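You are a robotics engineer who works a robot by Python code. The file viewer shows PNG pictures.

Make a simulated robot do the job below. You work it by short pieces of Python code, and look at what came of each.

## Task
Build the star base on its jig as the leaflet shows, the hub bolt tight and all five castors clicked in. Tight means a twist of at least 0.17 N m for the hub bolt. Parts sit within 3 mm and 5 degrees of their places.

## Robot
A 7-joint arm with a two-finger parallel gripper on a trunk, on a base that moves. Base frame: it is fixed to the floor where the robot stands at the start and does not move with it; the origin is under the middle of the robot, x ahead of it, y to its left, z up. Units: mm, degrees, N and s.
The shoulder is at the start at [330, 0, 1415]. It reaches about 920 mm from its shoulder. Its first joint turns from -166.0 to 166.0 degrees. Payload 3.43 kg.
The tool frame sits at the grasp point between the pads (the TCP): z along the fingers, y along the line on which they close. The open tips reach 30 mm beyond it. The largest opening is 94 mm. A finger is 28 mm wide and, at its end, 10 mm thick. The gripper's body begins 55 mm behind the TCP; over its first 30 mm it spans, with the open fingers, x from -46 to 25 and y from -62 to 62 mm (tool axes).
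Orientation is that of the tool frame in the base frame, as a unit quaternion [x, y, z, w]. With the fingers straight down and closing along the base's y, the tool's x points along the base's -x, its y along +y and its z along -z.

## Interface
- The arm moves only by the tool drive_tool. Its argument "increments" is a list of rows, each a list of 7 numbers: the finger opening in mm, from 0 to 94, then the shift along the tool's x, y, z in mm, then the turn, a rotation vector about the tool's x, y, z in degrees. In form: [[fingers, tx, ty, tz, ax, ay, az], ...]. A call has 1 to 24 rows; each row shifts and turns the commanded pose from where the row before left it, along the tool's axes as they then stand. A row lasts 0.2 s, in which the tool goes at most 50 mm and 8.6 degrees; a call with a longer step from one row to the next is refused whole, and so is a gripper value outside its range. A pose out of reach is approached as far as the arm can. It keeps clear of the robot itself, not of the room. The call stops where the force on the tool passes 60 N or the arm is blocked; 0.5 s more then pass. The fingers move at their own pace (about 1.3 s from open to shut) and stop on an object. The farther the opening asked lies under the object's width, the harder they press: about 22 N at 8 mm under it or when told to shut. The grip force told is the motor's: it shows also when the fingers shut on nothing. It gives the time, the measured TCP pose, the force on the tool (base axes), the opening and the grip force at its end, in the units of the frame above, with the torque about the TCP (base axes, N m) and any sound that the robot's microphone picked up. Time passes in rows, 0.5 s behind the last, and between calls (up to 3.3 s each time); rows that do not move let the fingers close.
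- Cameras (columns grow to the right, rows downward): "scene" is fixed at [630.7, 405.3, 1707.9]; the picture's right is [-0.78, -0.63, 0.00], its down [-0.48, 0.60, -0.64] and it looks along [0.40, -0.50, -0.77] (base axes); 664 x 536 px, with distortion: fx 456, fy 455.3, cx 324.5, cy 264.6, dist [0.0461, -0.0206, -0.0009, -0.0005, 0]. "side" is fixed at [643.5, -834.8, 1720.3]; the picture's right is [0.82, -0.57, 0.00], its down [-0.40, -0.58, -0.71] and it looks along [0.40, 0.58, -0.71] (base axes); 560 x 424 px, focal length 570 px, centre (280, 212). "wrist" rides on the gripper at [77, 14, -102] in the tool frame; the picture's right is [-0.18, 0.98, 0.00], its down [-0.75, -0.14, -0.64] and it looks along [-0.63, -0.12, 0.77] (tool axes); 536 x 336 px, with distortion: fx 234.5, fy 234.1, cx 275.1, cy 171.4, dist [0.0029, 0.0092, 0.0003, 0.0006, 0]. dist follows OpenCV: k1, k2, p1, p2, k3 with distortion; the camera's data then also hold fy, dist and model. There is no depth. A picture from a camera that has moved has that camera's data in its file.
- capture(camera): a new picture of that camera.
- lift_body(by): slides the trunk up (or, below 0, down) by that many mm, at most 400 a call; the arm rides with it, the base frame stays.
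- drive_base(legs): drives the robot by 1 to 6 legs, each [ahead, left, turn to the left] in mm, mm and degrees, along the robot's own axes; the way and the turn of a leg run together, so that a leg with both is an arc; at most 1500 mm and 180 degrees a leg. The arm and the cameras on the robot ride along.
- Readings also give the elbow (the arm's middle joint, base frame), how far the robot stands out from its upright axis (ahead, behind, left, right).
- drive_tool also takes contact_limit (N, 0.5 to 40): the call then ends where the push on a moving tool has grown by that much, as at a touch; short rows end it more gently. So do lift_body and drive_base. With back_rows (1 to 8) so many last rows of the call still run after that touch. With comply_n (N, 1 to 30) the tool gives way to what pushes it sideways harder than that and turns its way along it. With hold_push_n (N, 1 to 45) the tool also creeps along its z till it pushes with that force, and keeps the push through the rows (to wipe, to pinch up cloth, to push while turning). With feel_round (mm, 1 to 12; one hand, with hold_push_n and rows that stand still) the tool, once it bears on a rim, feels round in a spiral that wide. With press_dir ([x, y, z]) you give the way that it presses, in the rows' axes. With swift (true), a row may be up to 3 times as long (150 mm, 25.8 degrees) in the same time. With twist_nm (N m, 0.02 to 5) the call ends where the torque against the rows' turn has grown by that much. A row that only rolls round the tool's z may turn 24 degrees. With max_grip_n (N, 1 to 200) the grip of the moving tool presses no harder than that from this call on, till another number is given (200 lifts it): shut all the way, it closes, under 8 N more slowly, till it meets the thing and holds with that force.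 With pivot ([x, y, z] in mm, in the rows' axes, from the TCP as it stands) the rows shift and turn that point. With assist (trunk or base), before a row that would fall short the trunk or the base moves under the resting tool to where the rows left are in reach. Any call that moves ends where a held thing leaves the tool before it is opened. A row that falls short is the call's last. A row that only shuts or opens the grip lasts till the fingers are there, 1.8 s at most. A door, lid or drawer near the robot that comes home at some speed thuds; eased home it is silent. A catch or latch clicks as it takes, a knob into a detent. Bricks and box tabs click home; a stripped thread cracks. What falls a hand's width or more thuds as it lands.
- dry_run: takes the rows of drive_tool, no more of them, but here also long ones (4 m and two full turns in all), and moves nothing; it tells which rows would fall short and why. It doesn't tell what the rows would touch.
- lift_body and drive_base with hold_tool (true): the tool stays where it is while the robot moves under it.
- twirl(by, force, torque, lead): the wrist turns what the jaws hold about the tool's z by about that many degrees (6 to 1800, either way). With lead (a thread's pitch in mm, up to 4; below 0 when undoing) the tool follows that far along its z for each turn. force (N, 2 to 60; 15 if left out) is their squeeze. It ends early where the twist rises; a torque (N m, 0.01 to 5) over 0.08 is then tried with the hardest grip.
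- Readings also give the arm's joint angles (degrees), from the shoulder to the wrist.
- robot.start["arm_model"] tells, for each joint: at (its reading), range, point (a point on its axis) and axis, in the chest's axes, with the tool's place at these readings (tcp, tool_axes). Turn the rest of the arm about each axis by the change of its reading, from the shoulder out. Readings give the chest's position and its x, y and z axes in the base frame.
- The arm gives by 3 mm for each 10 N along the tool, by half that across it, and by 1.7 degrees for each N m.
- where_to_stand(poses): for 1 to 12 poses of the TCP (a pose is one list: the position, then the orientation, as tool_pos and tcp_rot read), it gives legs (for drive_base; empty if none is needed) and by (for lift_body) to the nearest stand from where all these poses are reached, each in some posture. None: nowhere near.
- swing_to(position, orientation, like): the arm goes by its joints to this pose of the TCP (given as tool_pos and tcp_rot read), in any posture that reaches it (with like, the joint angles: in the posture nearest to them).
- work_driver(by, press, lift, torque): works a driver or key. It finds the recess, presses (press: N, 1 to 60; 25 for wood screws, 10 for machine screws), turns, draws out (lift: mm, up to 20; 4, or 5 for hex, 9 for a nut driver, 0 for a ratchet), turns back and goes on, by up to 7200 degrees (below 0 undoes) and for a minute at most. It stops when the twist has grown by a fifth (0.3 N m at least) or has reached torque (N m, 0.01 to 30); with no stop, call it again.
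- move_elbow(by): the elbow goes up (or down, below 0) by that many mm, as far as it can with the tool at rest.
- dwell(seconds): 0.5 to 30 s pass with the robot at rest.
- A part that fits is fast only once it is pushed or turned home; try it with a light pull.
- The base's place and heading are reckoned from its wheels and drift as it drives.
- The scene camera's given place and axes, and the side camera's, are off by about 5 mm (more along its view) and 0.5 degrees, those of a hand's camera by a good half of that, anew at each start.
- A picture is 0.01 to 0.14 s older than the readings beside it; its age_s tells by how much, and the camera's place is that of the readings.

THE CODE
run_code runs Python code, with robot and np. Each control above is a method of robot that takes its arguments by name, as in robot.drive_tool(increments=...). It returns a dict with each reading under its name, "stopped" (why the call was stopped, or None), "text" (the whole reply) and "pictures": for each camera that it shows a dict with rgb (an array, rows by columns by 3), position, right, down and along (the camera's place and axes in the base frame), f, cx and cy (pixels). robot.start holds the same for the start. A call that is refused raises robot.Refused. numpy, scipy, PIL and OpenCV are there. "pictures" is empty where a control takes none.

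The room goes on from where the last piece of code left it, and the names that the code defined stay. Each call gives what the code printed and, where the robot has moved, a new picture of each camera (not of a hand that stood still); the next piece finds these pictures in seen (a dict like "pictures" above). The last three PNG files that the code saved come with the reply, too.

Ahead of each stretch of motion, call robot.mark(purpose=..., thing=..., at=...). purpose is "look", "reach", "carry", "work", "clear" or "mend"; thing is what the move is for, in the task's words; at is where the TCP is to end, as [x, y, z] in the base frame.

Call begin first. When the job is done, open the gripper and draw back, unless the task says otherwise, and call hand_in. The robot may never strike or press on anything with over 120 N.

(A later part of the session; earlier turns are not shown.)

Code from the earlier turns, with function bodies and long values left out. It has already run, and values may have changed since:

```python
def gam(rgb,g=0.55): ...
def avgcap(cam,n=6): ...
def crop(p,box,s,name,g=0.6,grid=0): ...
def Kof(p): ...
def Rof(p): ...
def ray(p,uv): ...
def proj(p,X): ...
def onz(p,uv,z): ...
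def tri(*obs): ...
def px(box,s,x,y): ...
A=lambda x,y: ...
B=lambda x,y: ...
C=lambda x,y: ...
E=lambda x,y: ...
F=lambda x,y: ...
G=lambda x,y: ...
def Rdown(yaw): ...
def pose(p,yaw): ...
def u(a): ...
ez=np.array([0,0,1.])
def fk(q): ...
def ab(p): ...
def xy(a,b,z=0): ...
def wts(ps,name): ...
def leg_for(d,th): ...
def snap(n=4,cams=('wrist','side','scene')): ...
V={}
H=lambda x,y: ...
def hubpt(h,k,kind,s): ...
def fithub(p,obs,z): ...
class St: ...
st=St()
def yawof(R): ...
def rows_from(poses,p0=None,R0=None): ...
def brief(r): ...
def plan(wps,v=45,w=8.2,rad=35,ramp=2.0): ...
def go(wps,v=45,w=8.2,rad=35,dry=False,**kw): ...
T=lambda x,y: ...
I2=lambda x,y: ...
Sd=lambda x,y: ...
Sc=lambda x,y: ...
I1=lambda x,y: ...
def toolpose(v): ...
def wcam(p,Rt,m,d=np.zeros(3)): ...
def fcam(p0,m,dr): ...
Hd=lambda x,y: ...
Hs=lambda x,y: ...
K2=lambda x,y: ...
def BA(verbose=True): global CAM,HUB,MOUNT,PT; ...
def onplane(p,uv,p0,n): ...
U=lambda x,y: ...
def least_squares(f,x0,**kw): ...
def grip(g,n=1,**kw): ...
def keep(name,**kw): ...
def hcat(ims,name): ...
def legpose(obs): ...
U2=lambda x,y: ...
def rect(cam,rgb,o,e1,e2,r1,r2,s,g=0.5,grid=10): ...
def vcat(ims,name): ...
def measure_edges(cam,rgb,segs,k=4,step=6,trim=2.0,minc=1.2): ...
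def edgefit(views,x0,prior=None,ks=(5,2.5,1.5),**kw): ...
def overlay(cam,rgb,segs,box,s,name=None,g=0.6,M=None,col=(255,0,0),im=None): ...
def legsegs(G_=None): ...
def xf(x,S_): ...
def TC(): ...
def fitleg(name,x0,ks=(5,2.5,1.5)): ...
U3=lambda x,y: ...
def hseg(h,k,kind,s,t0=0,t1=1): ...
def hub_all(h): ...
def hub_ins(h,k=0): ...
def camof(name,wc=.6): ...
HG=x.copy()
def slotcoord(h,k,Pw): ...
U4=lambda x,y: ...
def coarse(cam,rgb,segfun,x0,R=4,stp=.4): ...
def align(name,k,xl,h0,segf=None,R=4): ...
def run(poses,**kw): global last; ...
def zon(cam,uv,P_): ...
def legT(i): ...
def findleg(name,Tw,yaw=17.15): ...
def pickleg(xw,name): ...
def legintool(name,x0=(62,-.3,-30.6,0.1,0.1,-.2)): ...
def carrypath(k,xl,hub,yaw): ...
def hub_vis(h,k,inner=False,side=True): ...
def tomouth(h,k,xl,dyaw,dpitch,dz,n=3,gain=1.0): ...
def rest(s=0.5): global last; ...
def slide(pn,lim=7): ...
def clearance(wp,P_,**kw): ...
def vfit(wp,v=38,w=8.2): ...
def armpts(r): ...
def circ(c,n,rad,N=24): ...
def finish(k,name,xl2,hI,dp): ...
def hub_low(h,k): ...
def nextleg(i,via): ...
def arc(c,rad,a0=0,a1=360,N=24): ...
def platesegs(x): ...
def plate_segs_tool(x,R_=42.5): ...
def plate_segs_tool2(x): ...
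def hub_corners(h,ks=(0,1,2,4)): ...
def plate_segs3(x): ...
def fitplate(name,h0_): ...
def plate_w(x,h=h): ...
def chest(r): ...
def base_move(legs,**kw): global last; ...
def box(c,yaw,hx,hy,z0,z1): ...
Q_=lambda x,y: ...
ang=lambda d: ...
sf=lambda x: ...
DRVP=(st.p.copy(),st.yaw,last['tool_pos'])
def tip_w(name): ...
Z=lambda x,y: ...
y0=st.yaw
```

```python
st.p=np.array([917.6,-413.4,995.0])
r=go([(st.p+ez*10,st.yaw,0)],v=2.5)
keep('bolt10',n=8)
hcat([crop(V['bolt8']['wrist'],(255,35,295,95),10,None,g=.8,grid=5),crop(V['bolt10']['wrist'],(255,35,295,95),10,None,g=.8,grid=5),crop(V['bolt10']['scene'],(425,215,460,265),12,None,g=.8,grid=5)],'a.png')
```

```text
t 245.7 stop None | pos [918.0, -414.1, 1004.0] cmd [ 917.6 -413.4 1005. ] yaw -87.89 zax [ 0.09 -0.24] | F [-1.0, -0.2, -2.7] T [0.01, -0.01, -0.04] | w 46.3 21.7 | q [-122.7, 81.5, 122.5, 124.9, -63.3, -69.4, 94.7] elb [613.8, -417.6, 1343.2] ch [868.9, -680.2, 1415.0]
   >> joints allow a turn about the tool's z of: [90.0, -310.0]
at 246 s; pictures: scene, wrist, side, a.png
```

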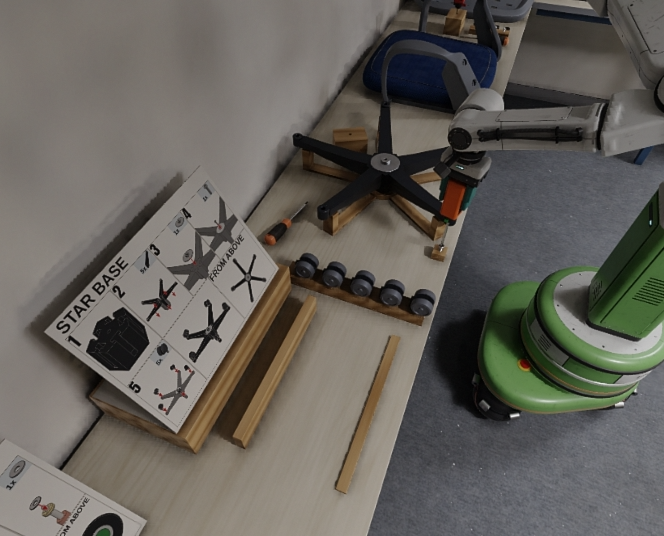

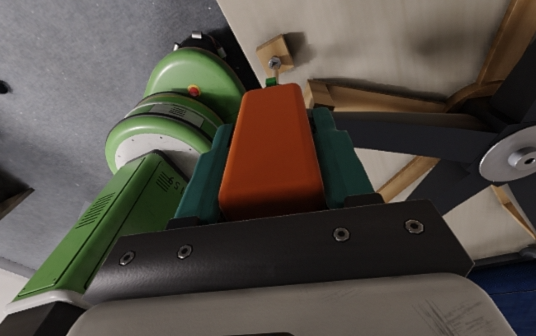

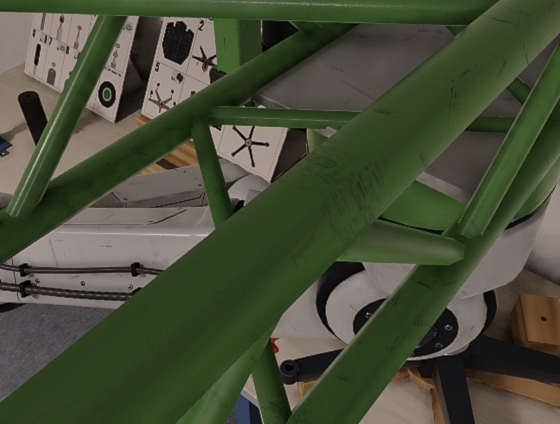

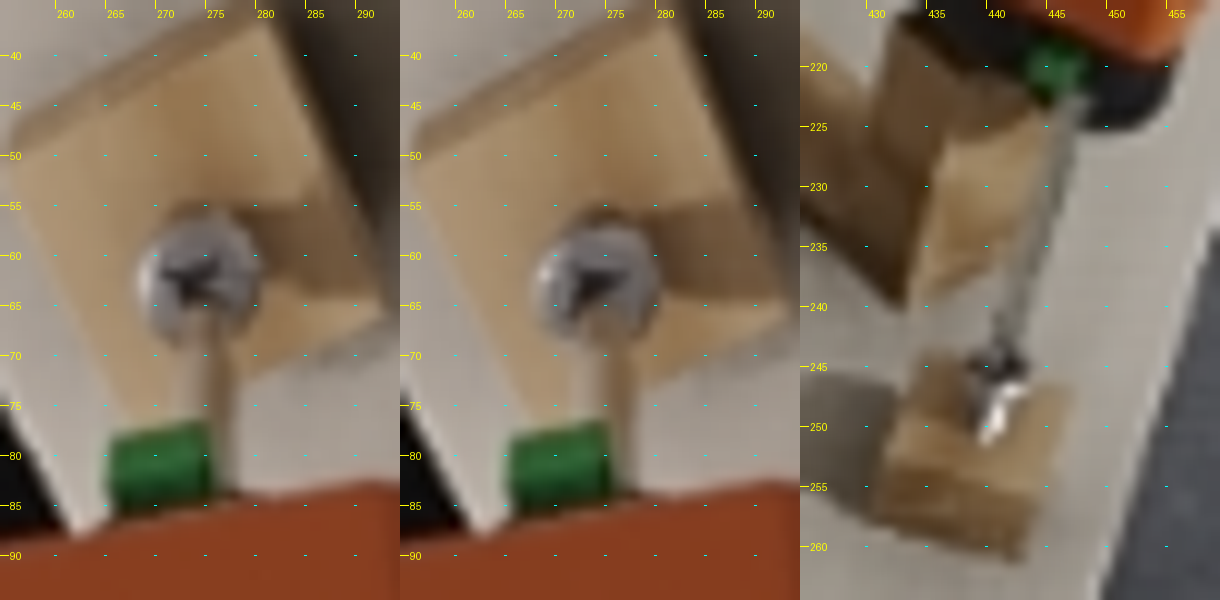

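```python
robot.mark(purpose='mend',thing='electric driver',at=DRVP[0].tolist())
d0=DRVP[0]
wp=[(st.p+[12,10,35],st.yaw,0),(np.array([1130,-430,1088.]),-65,0),(np.array([d0[0]-10,d0[1]+8,1088.]),DRVP[1],0),(np.r_[d0[:2],1038],DRVP[1],0)]
t=robot.dry_run(increments=rows_from(plan(wp,34)))['text'];print(t)
def holeoff(name,z=849):
    rgb=V[name]['wrist']['rgb'];crop(rgb,(255,45,295,85),16,'a.png',g=.8,grid=5)
if t.startswith('every'):
    r=go(wp,v=34)
    keep('ret0',n=8);holeoff('ret0');print(proj(TC(),[.3,0,st.p[2]-849]))
```

```text
every row is in reach
t 250.0 stop None | pos [1384.1, -622.9, 1037.6] cmd [1385.1 -621.4 1038. ] yaw -43.28 zax [ 0.13 -0.3 ] | F [0.0, 0.7, -2.9] T [-0.02, -0.02, -0.01] | w 46.3 21.9 | q [-35.2, 66.5, 87.8, 80.6, -66.7, -87.9, 14.4] elb [1109.4, -436.3, 1268.0] ch [869.8, -679.6, 1414.7]
   >> joints allow a turn about the tool's z of: [160.0, -210.0]
[[274.7   62.91]]
at 250 s; pictures: scene, wrist, side, a.png
```

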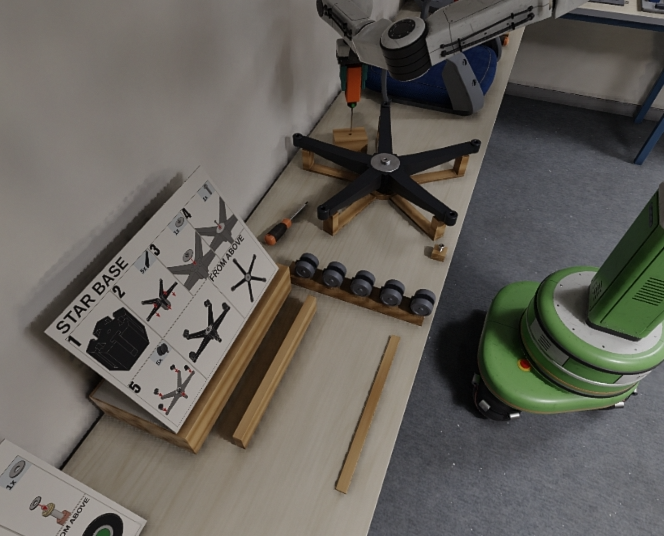

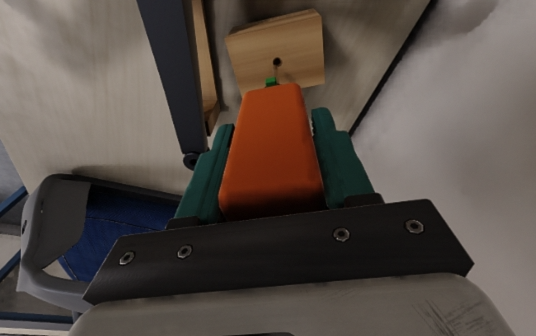

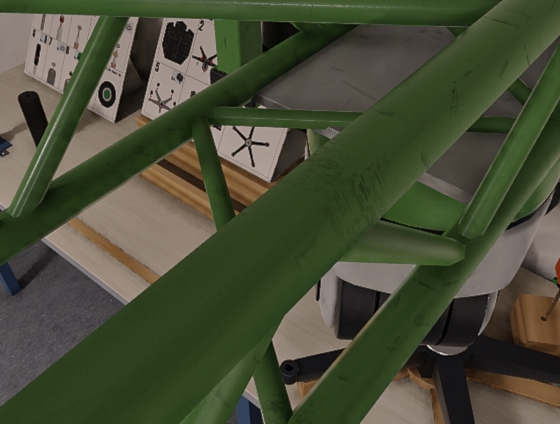

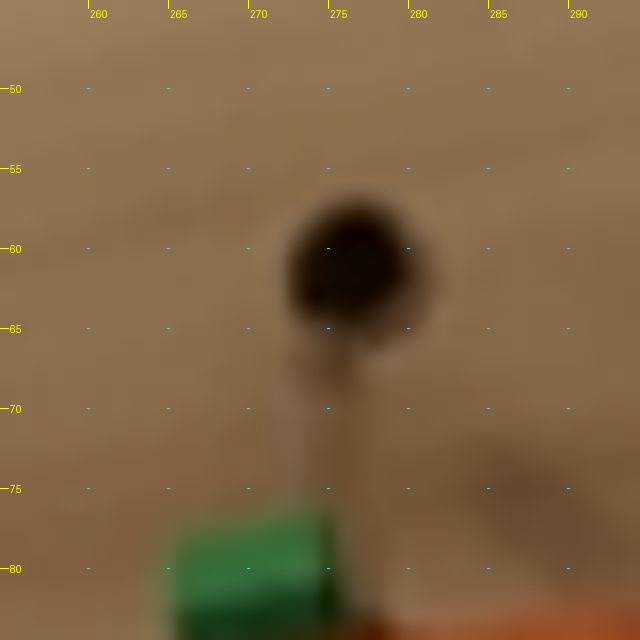

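```python
hl=onplane(TC(),(276.8,61.6),ez*189,ez)-[.3,0,0];print(hl)
p1=st.p+st.R.apply([hl[0],hl[1],0])*.75
r=run([(np.r_[p1[:2],z],st.R,0) for z in [1036,1032]+list(np.arange(1027,966,-5))+[964.5,962.5,961]],contact_limit=5)
```

```text
[  0.94   2.64 189.  ]
t 254.2 stop stopped in row 18: the force on the tool changed by as much as was asked; the commanded pose now lies on the row's line, as far along as the tool got | pos [1386.1, -620.4, 964.8] cmd [1385.93 -619.47  964.8 ] yaw -43.28 zax [-0.02 -0.36] | F [-1.1, -0.7, -1.8] T [-0.05, 0.08, 0.03] | w 46.3 21.6 | q [-33.6, 61.3, 90.6, 72.7, -62.9, -81.2, 18.4] elb [1107.9, -456.1, 1238.9] ch [868.7, -680.0, 1413.3]
   >> joints allow a turn about the tool's z of: [160.0, -210.0]
   >> stopped in row 18: the force on the tool changed by as much as was asked; the commanded pose now lies on the row's line, as far along as the tool got
at 254 s; pictures: scene, wrist, side
```

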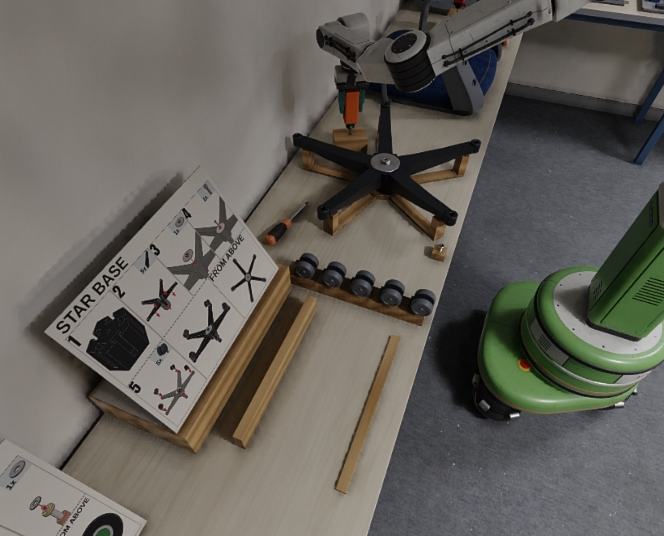

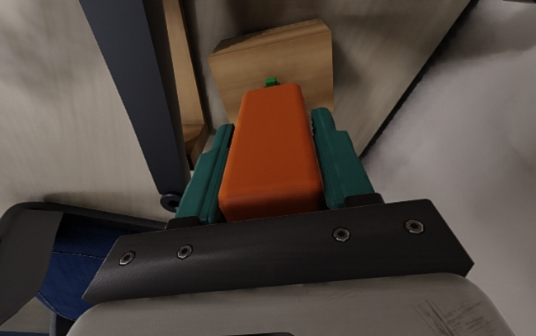

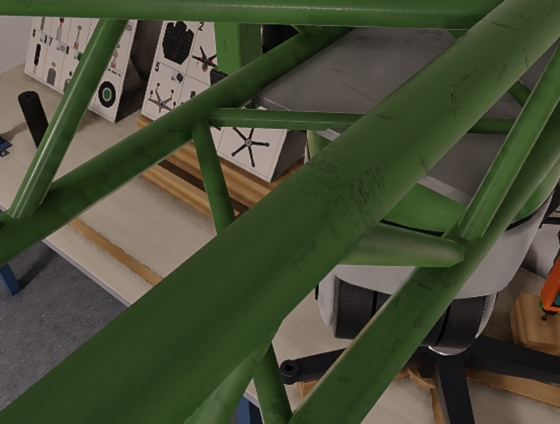

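```python
robot.mark(purpose='clear',thing='electric driver',at=(st.p+ez*90).tolist())
r=grip(62,1)
bo=np.array([918.0,-414.0,819])
robot.mark(purpose='reach',thing='hub bolt',at=[918.,-414.,842.])
wp=[(np.r_[st.p[:2],1075],st.yaw,62),(np.array([1290,-575,1065.]),-48,50),(np.r_[bo[:2],945],-70,28),(np.r_[bo[:2],864],-70,28)]
t=robot.dry_run(increments=rows_from(plan(wp,38,rad=30)))['text'];print(t)
if t.startswith('every'):
    r=go(wp,v=38,rad=30)
    keep('bh',n=6)
    cc=camof('bh');overlay(cc,V['bh']['wrist']['rgb'],arc(bo-ez*5,6.8,N=12),(235,75,315,150),12,'a.png',g=.8)
```

```text
t 254.9 stop None | pos [1386.4, -620.3, 964.4] cmd [1385.93 -619.47  964.8 ] yaw -43.28 zax [-0.02 -0.36] | F [-0.23, 0.0, -0.3] T [0.0, 0.02, 0.02] | w 62.3 0.0 | q [-33.6, 61.3, 90.6, 72.6, -62.9, -81.1, 18.5] elb [1104.3, -456.6, 1238.8] ch [868.6, -680.0, 1413.4]
   >> joints allow a turn about the tool's z of: [160.0, -210.0]
every row is in reach
t 259.6 stop None | pos [919.3, -414.5, 863.8] cmd [ 918. -414.  864.] yaw -70.46 zax [-0.01 -0.41] | F [-0.4, 0.0, -0.6] T [-0.01, 0.01, 0.0] | w 27.0 0.0 | q [-113.5, 73.3, 137.2, 106.2, -54.5, -53.5, 74.9] elb [666.5, -399.2, 1281.0] ch [868.6, -680.3, 1415.6]
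   >> joints allow a turn about the tool's z of: [110.0, -290.0]
at 260 s; pictures: scene, wrist, side, a.png
```

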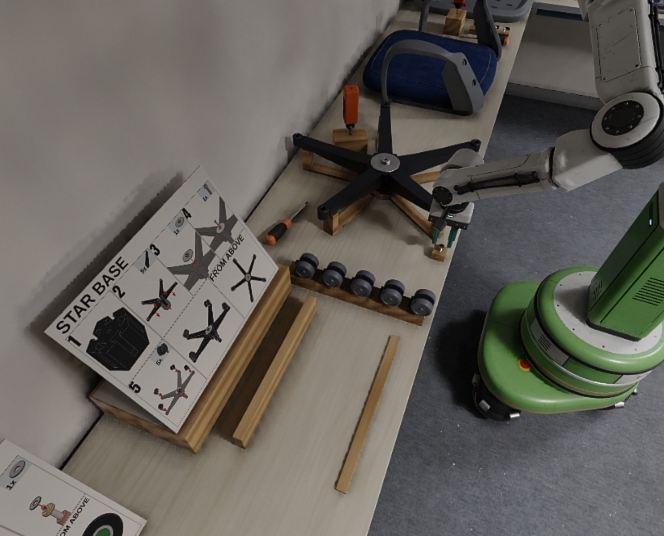

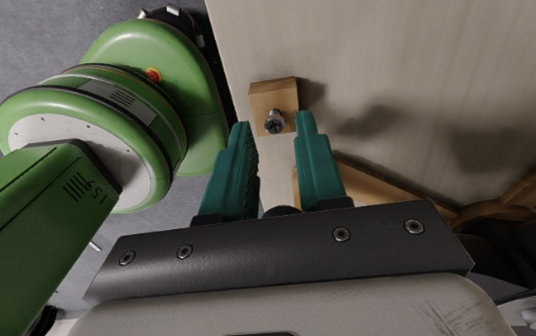

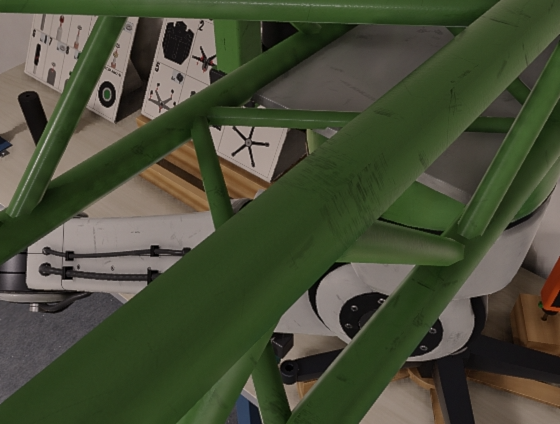

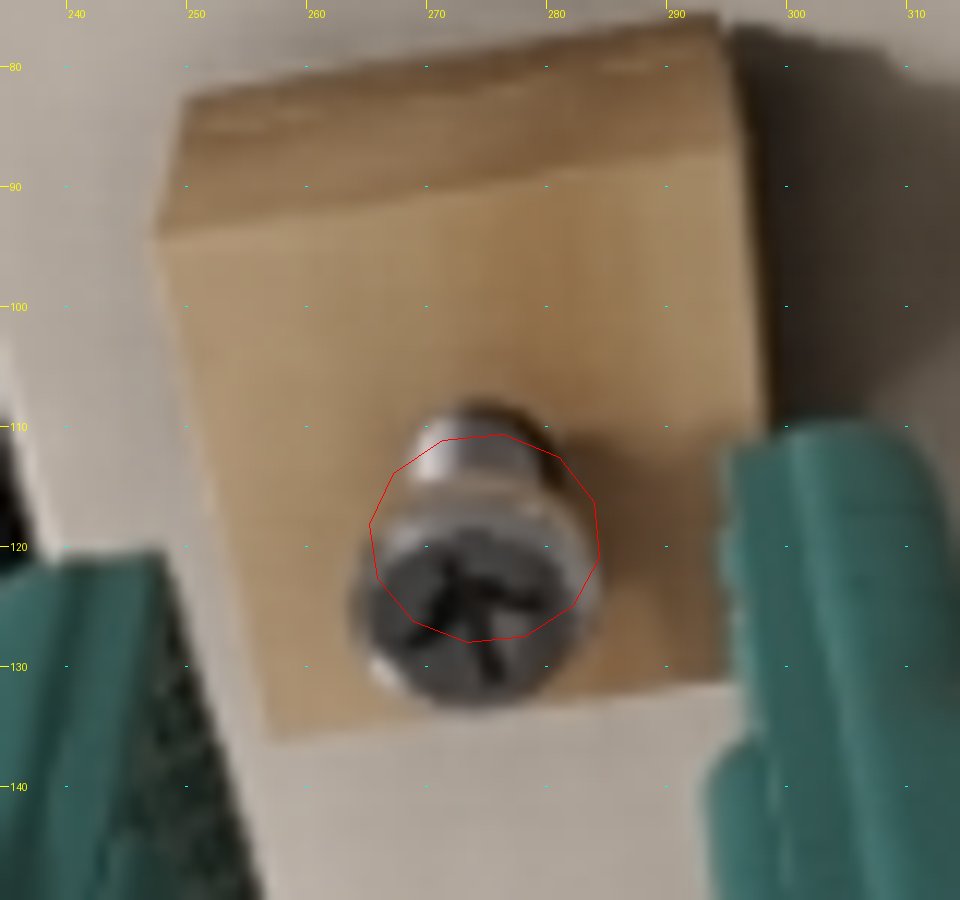

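```python
Y=lambda x,y:px((235,75),12,x,y)
for z in (797,799,801):
    cs=np.array([onz(cc,Y(*q),z) for q in [(153,235),(736,148),(272,742)]]);print(z,(cs[1]+cs[2])/2,np.linalg.norm(cs[1]-cs[0]),np.linalg.norm(cs[2]-cs[0]),cs[0],cs[1])
print('bottom',onz(cc,Y(183,98),779),onz(cc,Y(719,12),779))
for z in (818,820,822): print(z,onz(cc,Y(471,617),z),onz(camof('bolt10'),(274.3,63.2),z),onz(camof('bolt0'),(273.1,63.6),z))
print('socket near edge',onz(cc,(283,206),890))
print(tri((CAM['side'],(289.2,367.5)),(CAM['scene'],(451.5,214.5))))
crop(V['bh']['wrist'],(200,60,400,230),5,'a.png',g=.6,grid=10)
```

```text
797 [ 918.72 -417.58  797.  ] 35.39352015170676 36.11032841254413 [ 896.36 -405.69  797.  ] [ 930.12 -395.06  797.  ]
799 [ 918.56 -416.61  799.  ] 34.96884059225687 35.67704801839018 [ 896.47 -404.86  799.  ] [ 929.83 -394.36  799.  ]
801 [ 918.4  -415.64  801.  ] 34.5441610328071 35.243767624236234 [ 896.59 -404.03  801.  ] [ 929.53 -393.66  801.  ]
bottom [ 896.56 -403.72  779.  ] [ 929.85 -393.01  779.  ]
818 [ 917.62 -416.88  818.  ] [ 917.27 -413.75  818.  ] [ 918.86 -414.41  818.  ]
820 [ 917.46 -415.78  820.  ] [ 917.35 -413.21  820.  ] [ 918.55 -413.97  820.  ]
822 [ 917.29 -414.68  822.  ] [ 917.43 -412.67  822.  ] [ 918.23 -413.52  822.  ]
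socket near edge [ 922.41 -418.37  890.  ]
(array([ 931.9 , -460.56,  887.48]), [[-0.5, 0.4], [-0.3, -0.3]])
at 260 s; pictures: a.png
```

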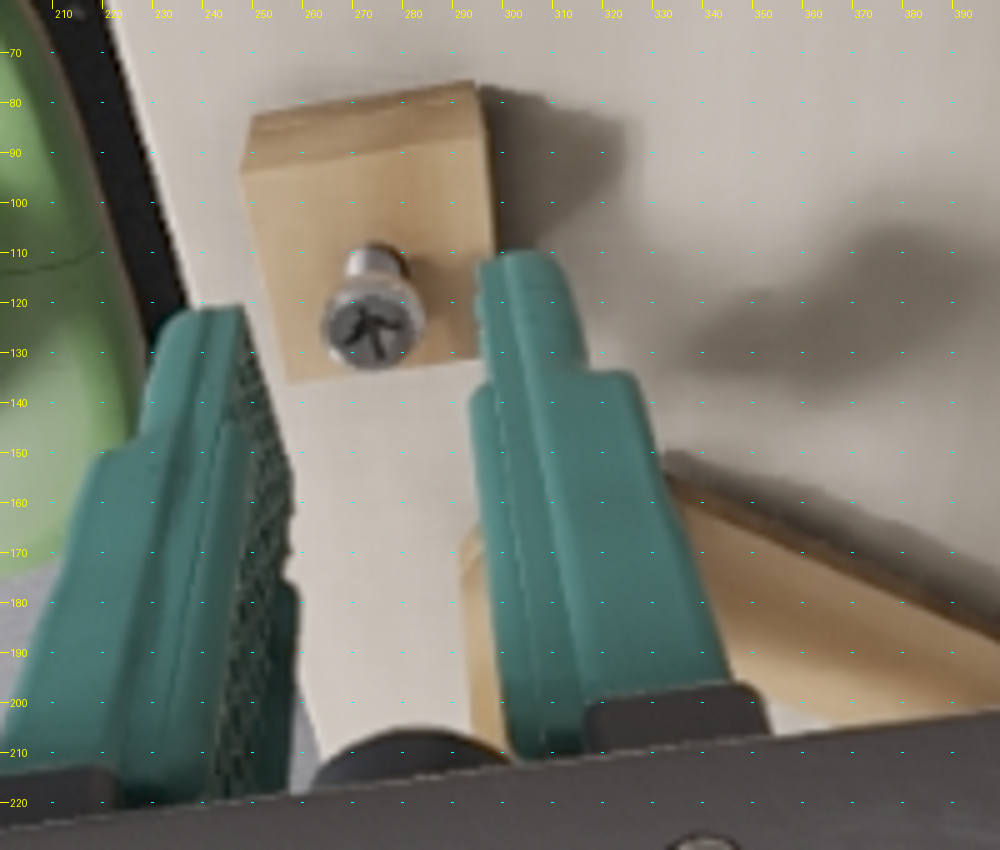

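```python
cs=np.array([onplane(TC(),Y(*q),ez*62.4,ez) for q in [(736,148),(272,742)]]).mean(0);print(cs)
g=st.p+st.R.apply([cs[0],cs[1],0])*.9;g[2]=842
r=go([(g,st.yaw,27)],v=8,contact_limit=4)
r=grip(0,1)
keep('bg',n=6,cams=('wrist',))
robot.mark(purpose='carry',thing='hub bolt',at=[1199.,-551.,925.])
r=go([(st.p+ez*32,st.yaw,0)],v=8)
keep('bl',n=6)
hcat([crop(V[k]['wrist'],(245,85,305,160),9,None,g=.7,grid=5) for k in('bg','bl')],'a.png')
crop(V['bl']['scene'],(425,215,470,265),14,'b.png',g=.8,grid=5)
for z in (20,22,24,26,28,30,40,45,50,55,60): print(z,proj(TC(),[0,0,z]))
```

```text
[-1.01 -0.15 62.4 ]
t 261.0 stop None | pos [919.6, -415.8, 841.0] cmd [ 918.18 -414.9   842.  ] yaw -70.46 zax [-0.01 -0.41] | F [0.1, 0.2, -0.2] T [0.05, 0.0, 0.03] | w 27.0 0.1 | q [-112.8, 70.8, 138.5, 102.5, -53.2, -51.9, 75.3] elb [674.3, -401.4, 1264.1] ch [868.5, -680.3, 1415.6]
   >> joints allow a turn about the tool's z of: [110.0, -290.0]
t 262.0 stop None | pos [919.6, -415.7, 840.7] cmd [ 918.18 -414.9   842.  ] yaw -69.96 zax [ 0.06 -0.32] | F [-0.12, -0.17, -0.24] T [-0.03, 0.01, 0.02] | w 13.4 21.4 | q [-112.9, 70.6, 138.4, 102.5, -53.1, -52.0, 75.0] elb [672.7, -399.4, 1266.2] ch [868.5, -680.3, 1415.6]
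   >> joints allow a turn about the tool's z of: [110.0, -290.0]
t 263.6 stop None | pos [919.1, -416.5, 872.6] cmd [ 918.18 -414.9   874.  ] yaw -69.96 zax [-0.1  -0.35] | F [0.7, -0.2, -0.8] T [0.04, 0.0, 0.01] | w 13.3 22.0 | q [-113.5, 74.3, 137.0, 107.9, -54.6, -54.1, 73.4] elb [662.9, -396.5, 1286.4] ch [868.5, -680.3, 1415.6]
   >> joints allow a turn about the tool's z of: [110.0, -290.0]
20 [[275.23 143.44]]
22 [[275.21 141.64]]
24 [[275.2  139.89]]
26 [[275.19 138.17]]
28 [[275.18 136.48]]
30 [[275.17 134.83]]
40 [[275.13 127.06]]
45 [[275.1  123.45]]
50 [[275.08 120.01]]
55 [[275.06 116.73]]
60 [[275.05 113.59]]
at 264 s; pictures: scene, wrist, side, a.png, b.png
```

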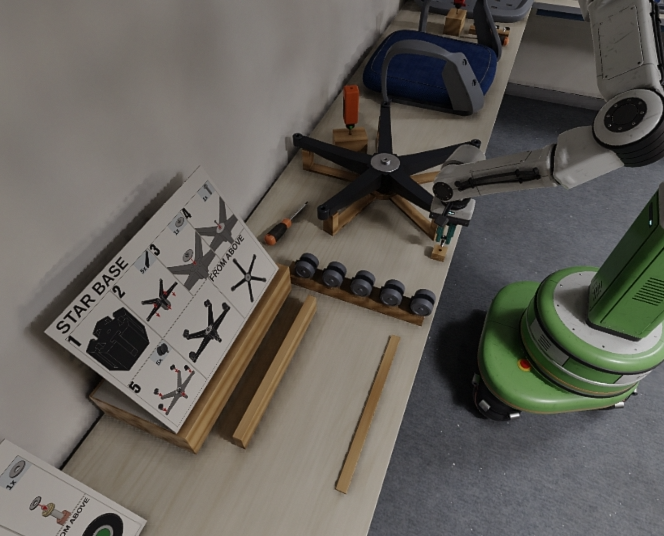

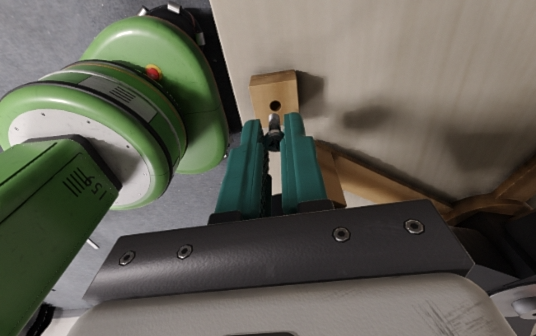

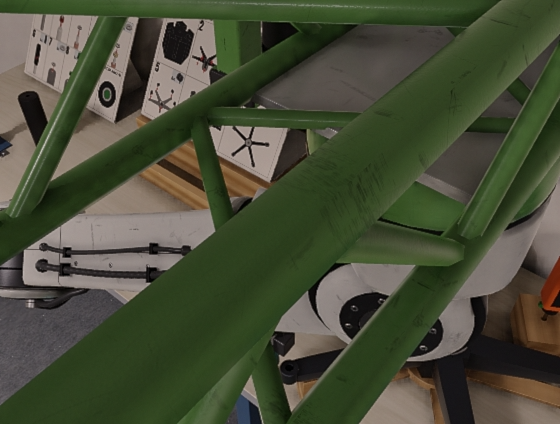

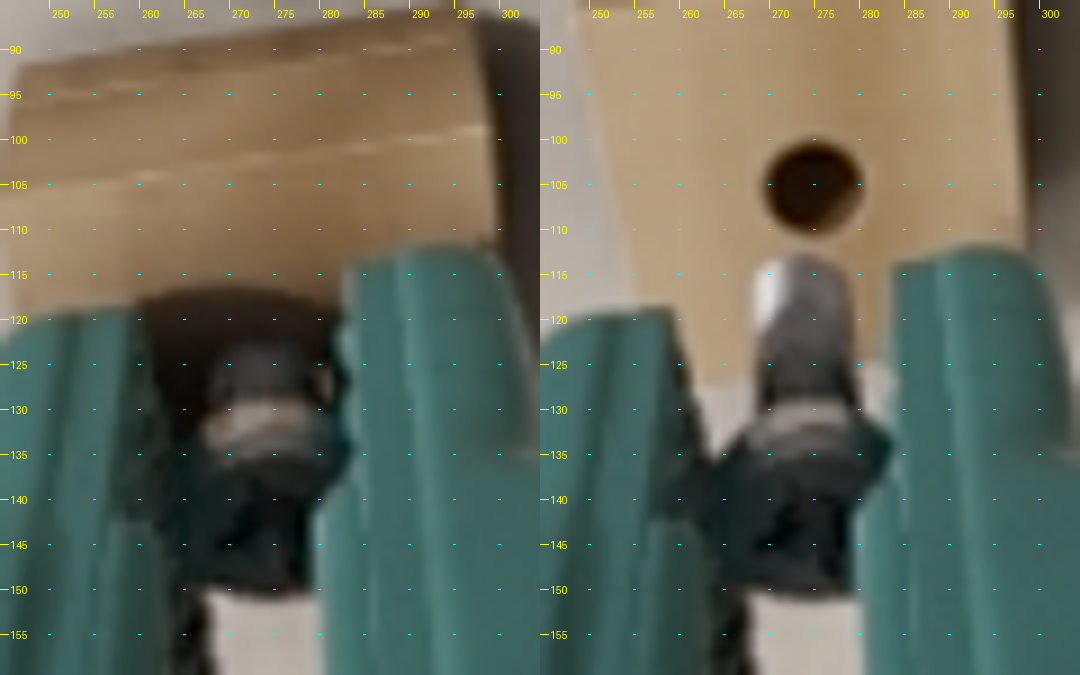

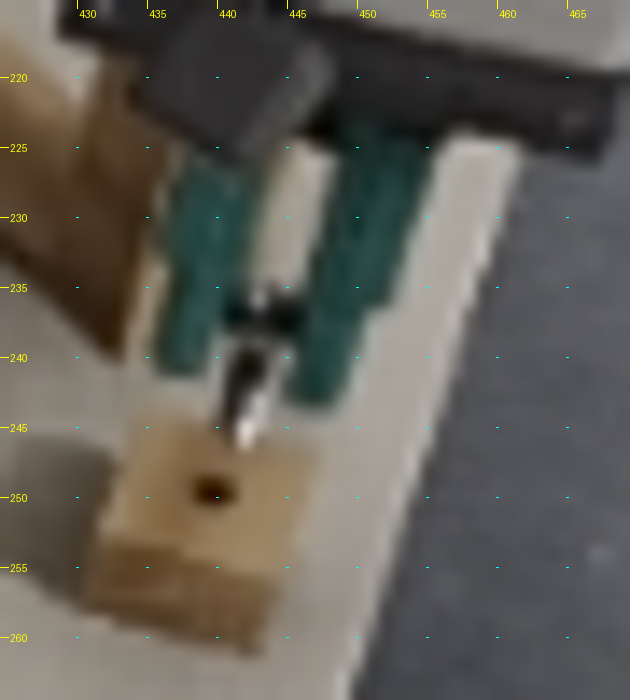

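```python
hc=np.array([1199.3,-551.5,869.3])
wp=[(np.r_[st.p[:2]+[6,8],962],st.yaw,0),(np.r_[hc[:2],968],st.yaw,0),(np.r_[hc[:2],943],st.yaw,0)]
r=go(wp,v=34,rad=28)
keep('bo0',n=6)
def findplate(name,c0):
    p,Rr=V[name]['cmd'];cc=wcam(p,Rr.as_matrix(),MOUNT);rgb=V[name]['wrist']['rgb'];a=yawof(Rr)+170
    sf=lambda x:arc(x[:3],43.3,a-80,a+80,24)+arc(np.array(x[:3])+ez*13.3,13.9,a-40,a+40,8)
    sh=lambda h:hub_corners(h,(0,1,2,4))
    h=coarse(cc,rgb,sh,np.r_[c0,17.3,HG[4:]],4)
    h,e,sd,M1=edgefit([(cc,rgb,sh)],h,prior=np.array([3,3,1.5,.5,.01,.01,.01,.01,.01]),ks=(1.5,1.0),step=4,trim=2,minc=.8);print('hub',h[:4],e,sd[:4])
    x,e,sd,Ms=edgefit([(cc,rgb,sf)],h[:3],prior=np.array([3,3,.05]),ks=(2,1.2),step=3,trim=.5);print('plate',x,e,sd)
    overlay(cc,rgb,sf(x)+sh(h)+arc(x+ez*13.3,4.8,N=12),(200,35,350,165),7,'a.png',g=.6,M=Ms[0]+M1[0]);return h,x
h,x=findplate('bo0',hc)
BT=onplane(TC(),(273.7,117.5),ez*54,ez);print(BT,st.p+st.R.apply(BT))
```

```text
t 267.0 stop None | pos [1197.5, -553.6, 940.6] cmd [1199.3 -551.5  943. ] yaw -70.30 zax [ 0.35 -0.1 ] | F [-0.6, 0.5, -0.1] T [0.02, -0.02, -0.02] | w 13.3 22.0 | q [-69.0, 59.6, 110.0, 105.5, -55.0, -81.2, 42.1] elb [926.7, -371.0, 1218.2] ch [868.6, -680.4, 1415.4]
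   >> joints allow a turn about the tool's z of: [150.0, -270.0]
hub [1200.83 -549.59  871.71   17.91] 0.06266137553941321 [0.07 0.07 0.21 0.1 ]
plate [1200.92 -550.25  871.72] 0.2561920602573784 [0.04 0.03 0.05]
[ 0.09 -0.98 54.  ] [1198.35 -551.75  889.  ]
at 267 s; pictures: scene, wrist, side, a.png
```

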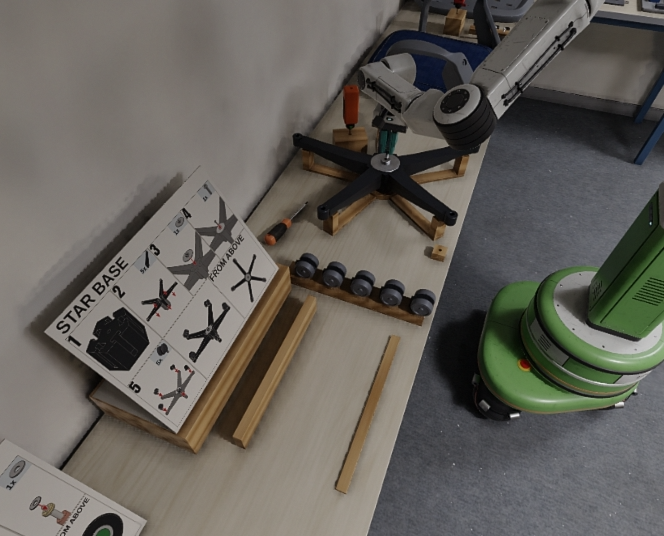

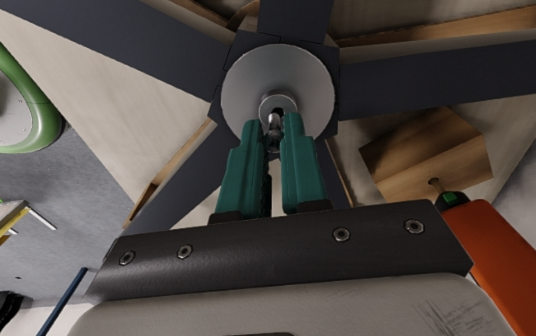

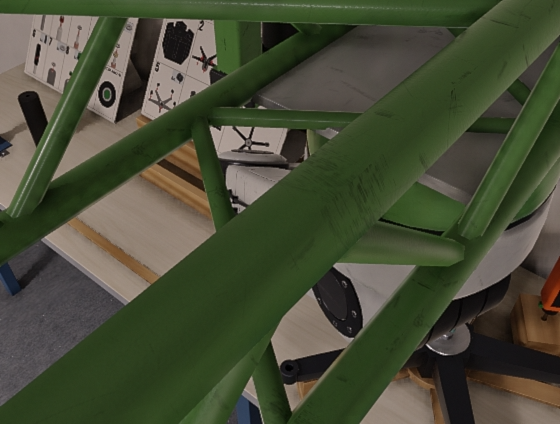

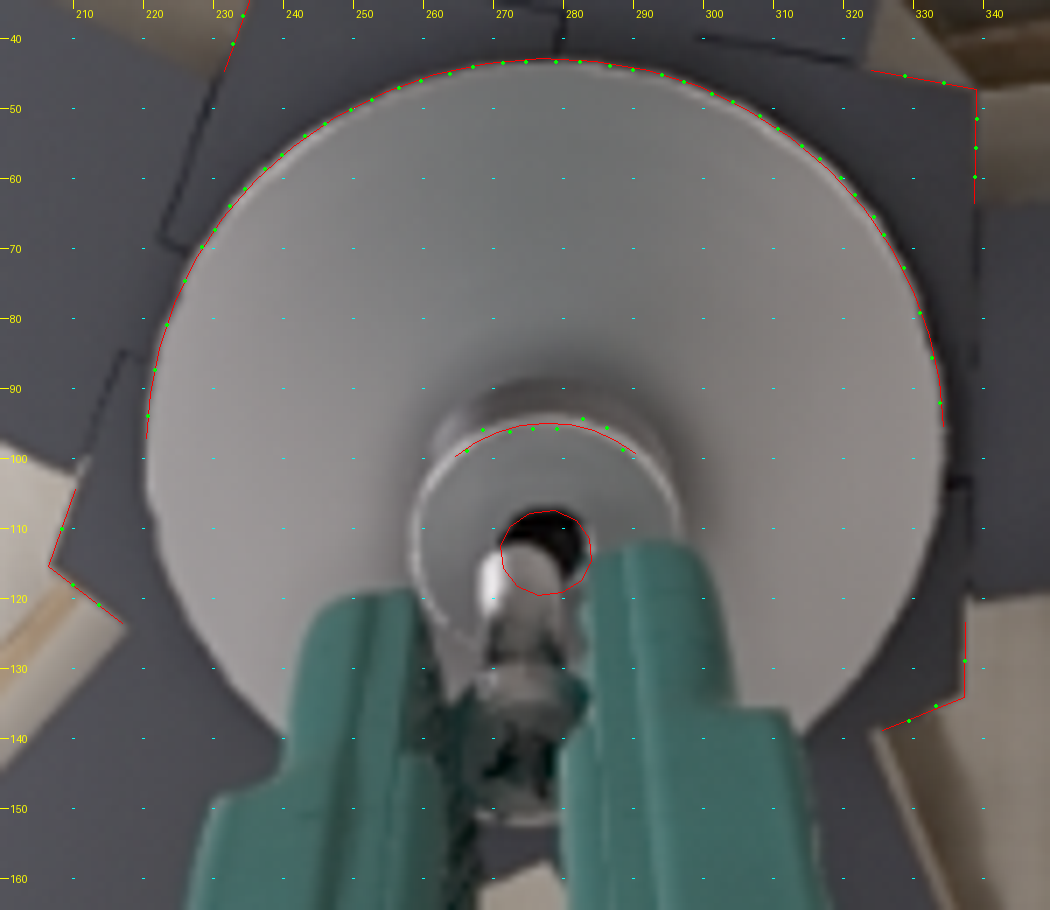

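```python
r=go([(st.p+[2.1,1.5,-2.5],st.yaw,0)],v=3)
keep('bo1',n=6,cams=('wrist',))
h,x=findplate('bo1',h[:3]);print(st.p+st.R.apply(BT))
```

```text
t 268.0 stop None | pos [1201.5, -550.5, 939.0] cmd [1201.4 -550.   940.5] yaw -70.30 zax [ 0.25 -0.04] | F [0.9, -0.2, 0.1] T [0.03, 0.02, -0.02] | w 13.3 22.2 | q [-68.8, 59.6, 109.7, 104.8, -55.2, -80.9, 42.6] elb [930.8, -372.4, 1214.6] ch [868.6, -680.3, 1415.4]
   >> joints allow a turn about the tool's z of: [150.0, -330.0]
hub [1200.31 -550.69  869.93   17.86] 0.04732588243344869 [0.07 0.08 0.21 0.1 ]
plate [1200.38 -551.3   869.93] 0.3020015746780869 [0.04 0.03 0.05]
[1200.45 -550.25  886.5 ]
at 268 s; pictures: scene, wrist, side, a.png
```

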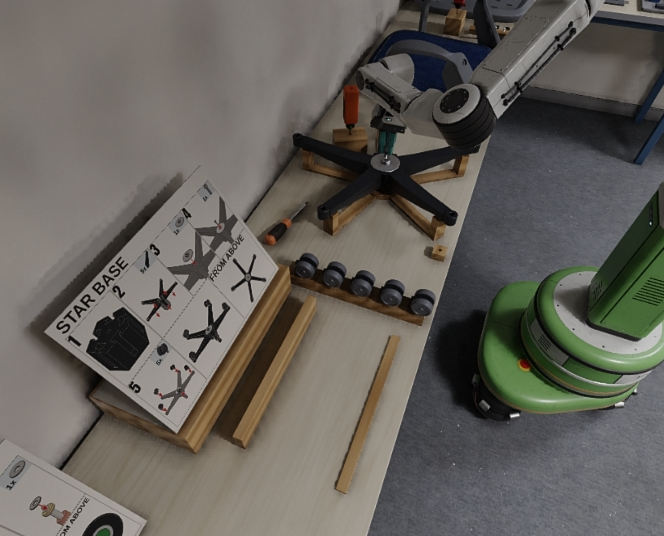

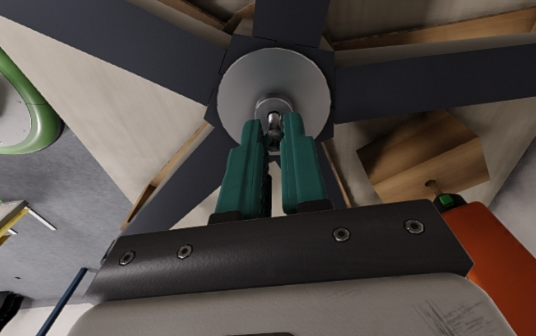

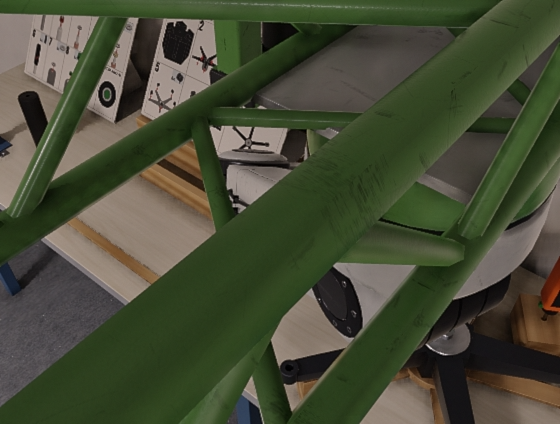

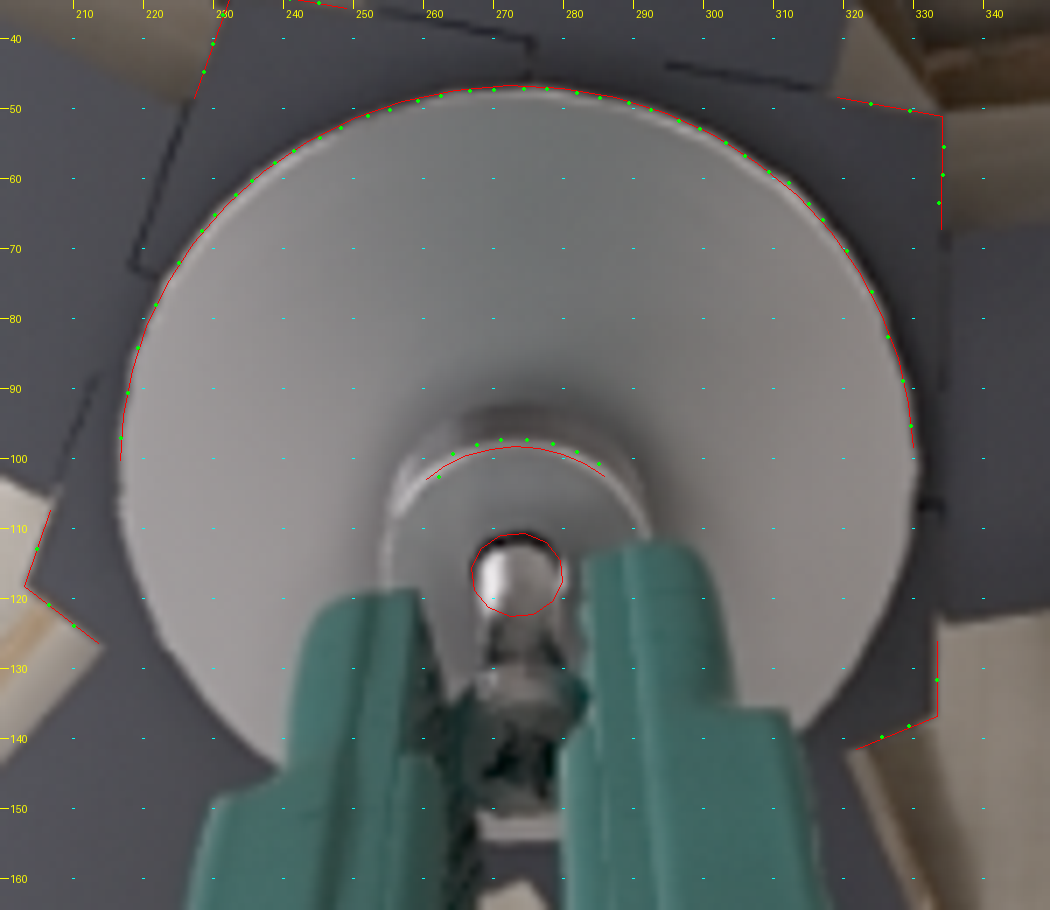

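```python
p1=st.p+[-.1,-.4,0]
r=run([(p1-ez*z,st.R,0) for z in (1.5,3,5,8,11,13.5,15.5,17,18.3,19.6,21,22.3)],contact_limit=2.5)
keep('bo2',n=6)
h,x=findplate('bo2',h[:3]);print(st.p+st.R.apply(BT))
```

```text
t 270.9 stop None | pos [1201.6, -551.7, 917.7] cmd [1201.3 -550.4  918.2] yaw -70.46 zax [ 0.25 -0.04] | F [-0.3, 0.7, -0.7] T [0.03, 0.01, -0.02] | w 13.3 22.1 | q [-68.4, 57.9, 111.1, 102.0, -53.5, -78.9, 43.5] elb [930.1, -377.1, 1206.7] ch [868.7, -680.3, 1415.4]
   >> joints allow a turn about the tool's z of: [150.0, -270.0]
hub [1199.2  -549.02  870.04   17.86] 0.026806682540725126 [0.06 0.06 0.17 0.08]
plate [1199.29 -549.78  870.2 ] 0.2521580033391996 [0.03 0.03 0.05]
[1200.35 -550.65  864.2 ]
at 271 s; pictures: scene, wrist, side, a.png
```

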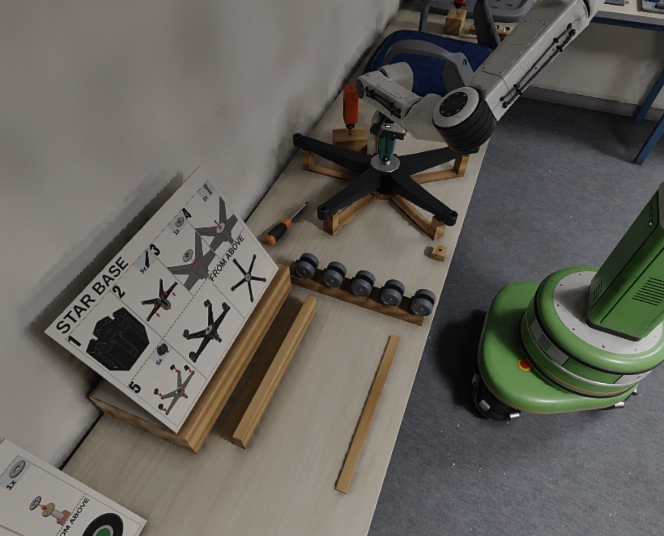

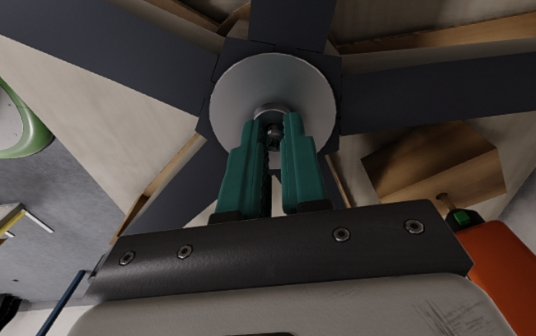

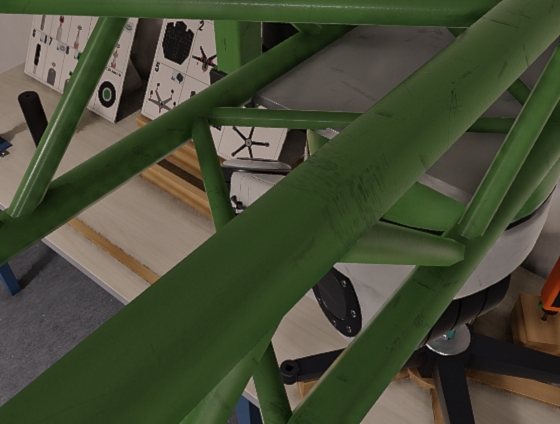

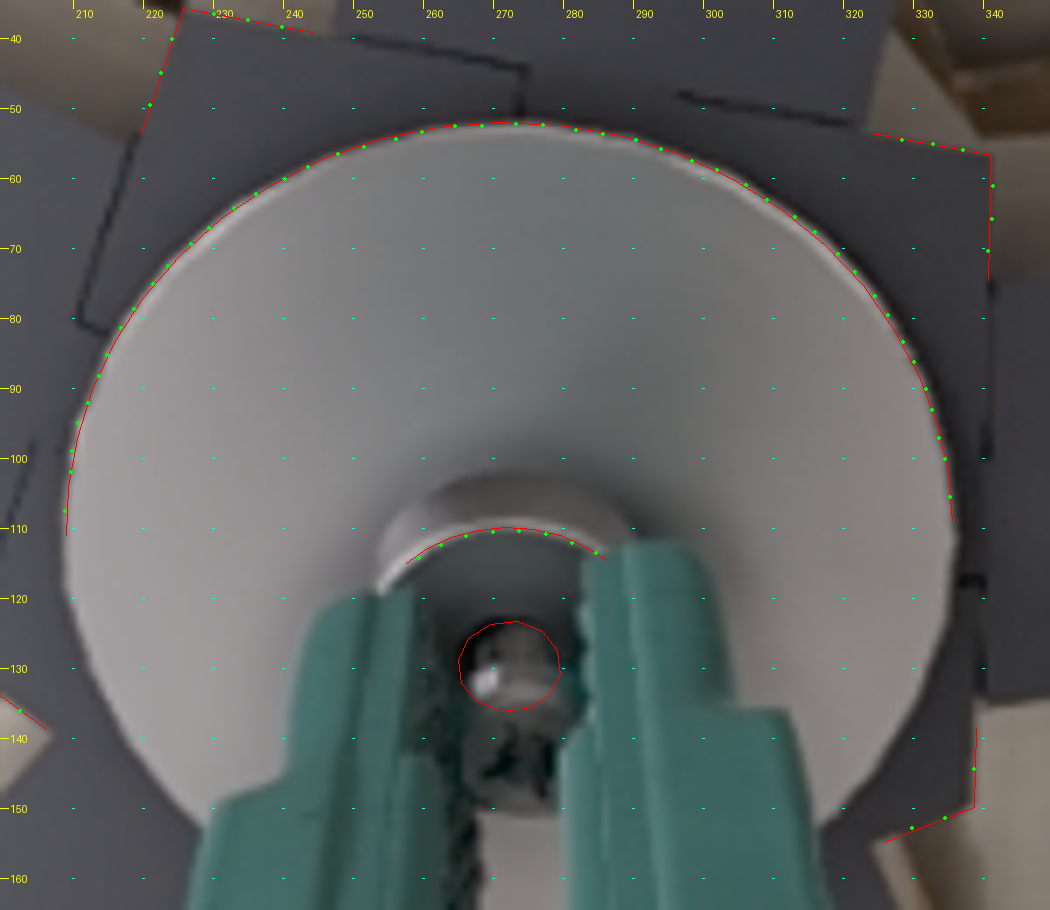

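```python
p1=st.p+[-1.0,1.0,0]
r=run([(p1-ez*z,st.R,0) for z in (.6,1.4,2.2,3,3.8,4.6,5.4)],contact_limit=2.5)
keep('bo3',n=6)
h,x=findplate('bo3',h[:3]);print(st.p+st.R.apply(BT), 'boss top in tool z',st.p[2]-h[2]-13.3)
```

```text
t 272.9 stop stopped in row 7: the force on the tool changed by as much as was asked; the commanded pose now lies on the row's line, as far along as the tool got | pos [1199.1, -550.9, 913.9] cmd [1200.3 -549.4  913.9] yaw -70.30 zax [ 0.25 -0.04] | F [-0.8, -1.2, 0.7] T [-0.03, 0.02, -0.04] | w 13.3 22.6 | q [-68.7, 57.8, 111.4, 101.7, -53.3, -78.5, 43.8] elb [928.6, -377.9, 1204.4] ch [868.6, -680.4, 1415.4]
   >> joints allow a turn about the tool's z of: [150.0, -270.0]
   >> stopped in row 7: the force on the tool changed by as much as was asked; the commanded pose now lies on the row's line, as far along as the tool got
hub [1199.68 -549.44  869.     17.84] 0.029564297845018194 [0.06 0.07 0.18 0.08]
plate [1199.81 -550.21  869.06] 0.20629695072043444 [0.03 0.03 0.05]
[1199.35 -549.65  859.9 ] boss top in tool z 31.602768087226263
at 273 s; pictures: scene, wrist, side, a.png
```

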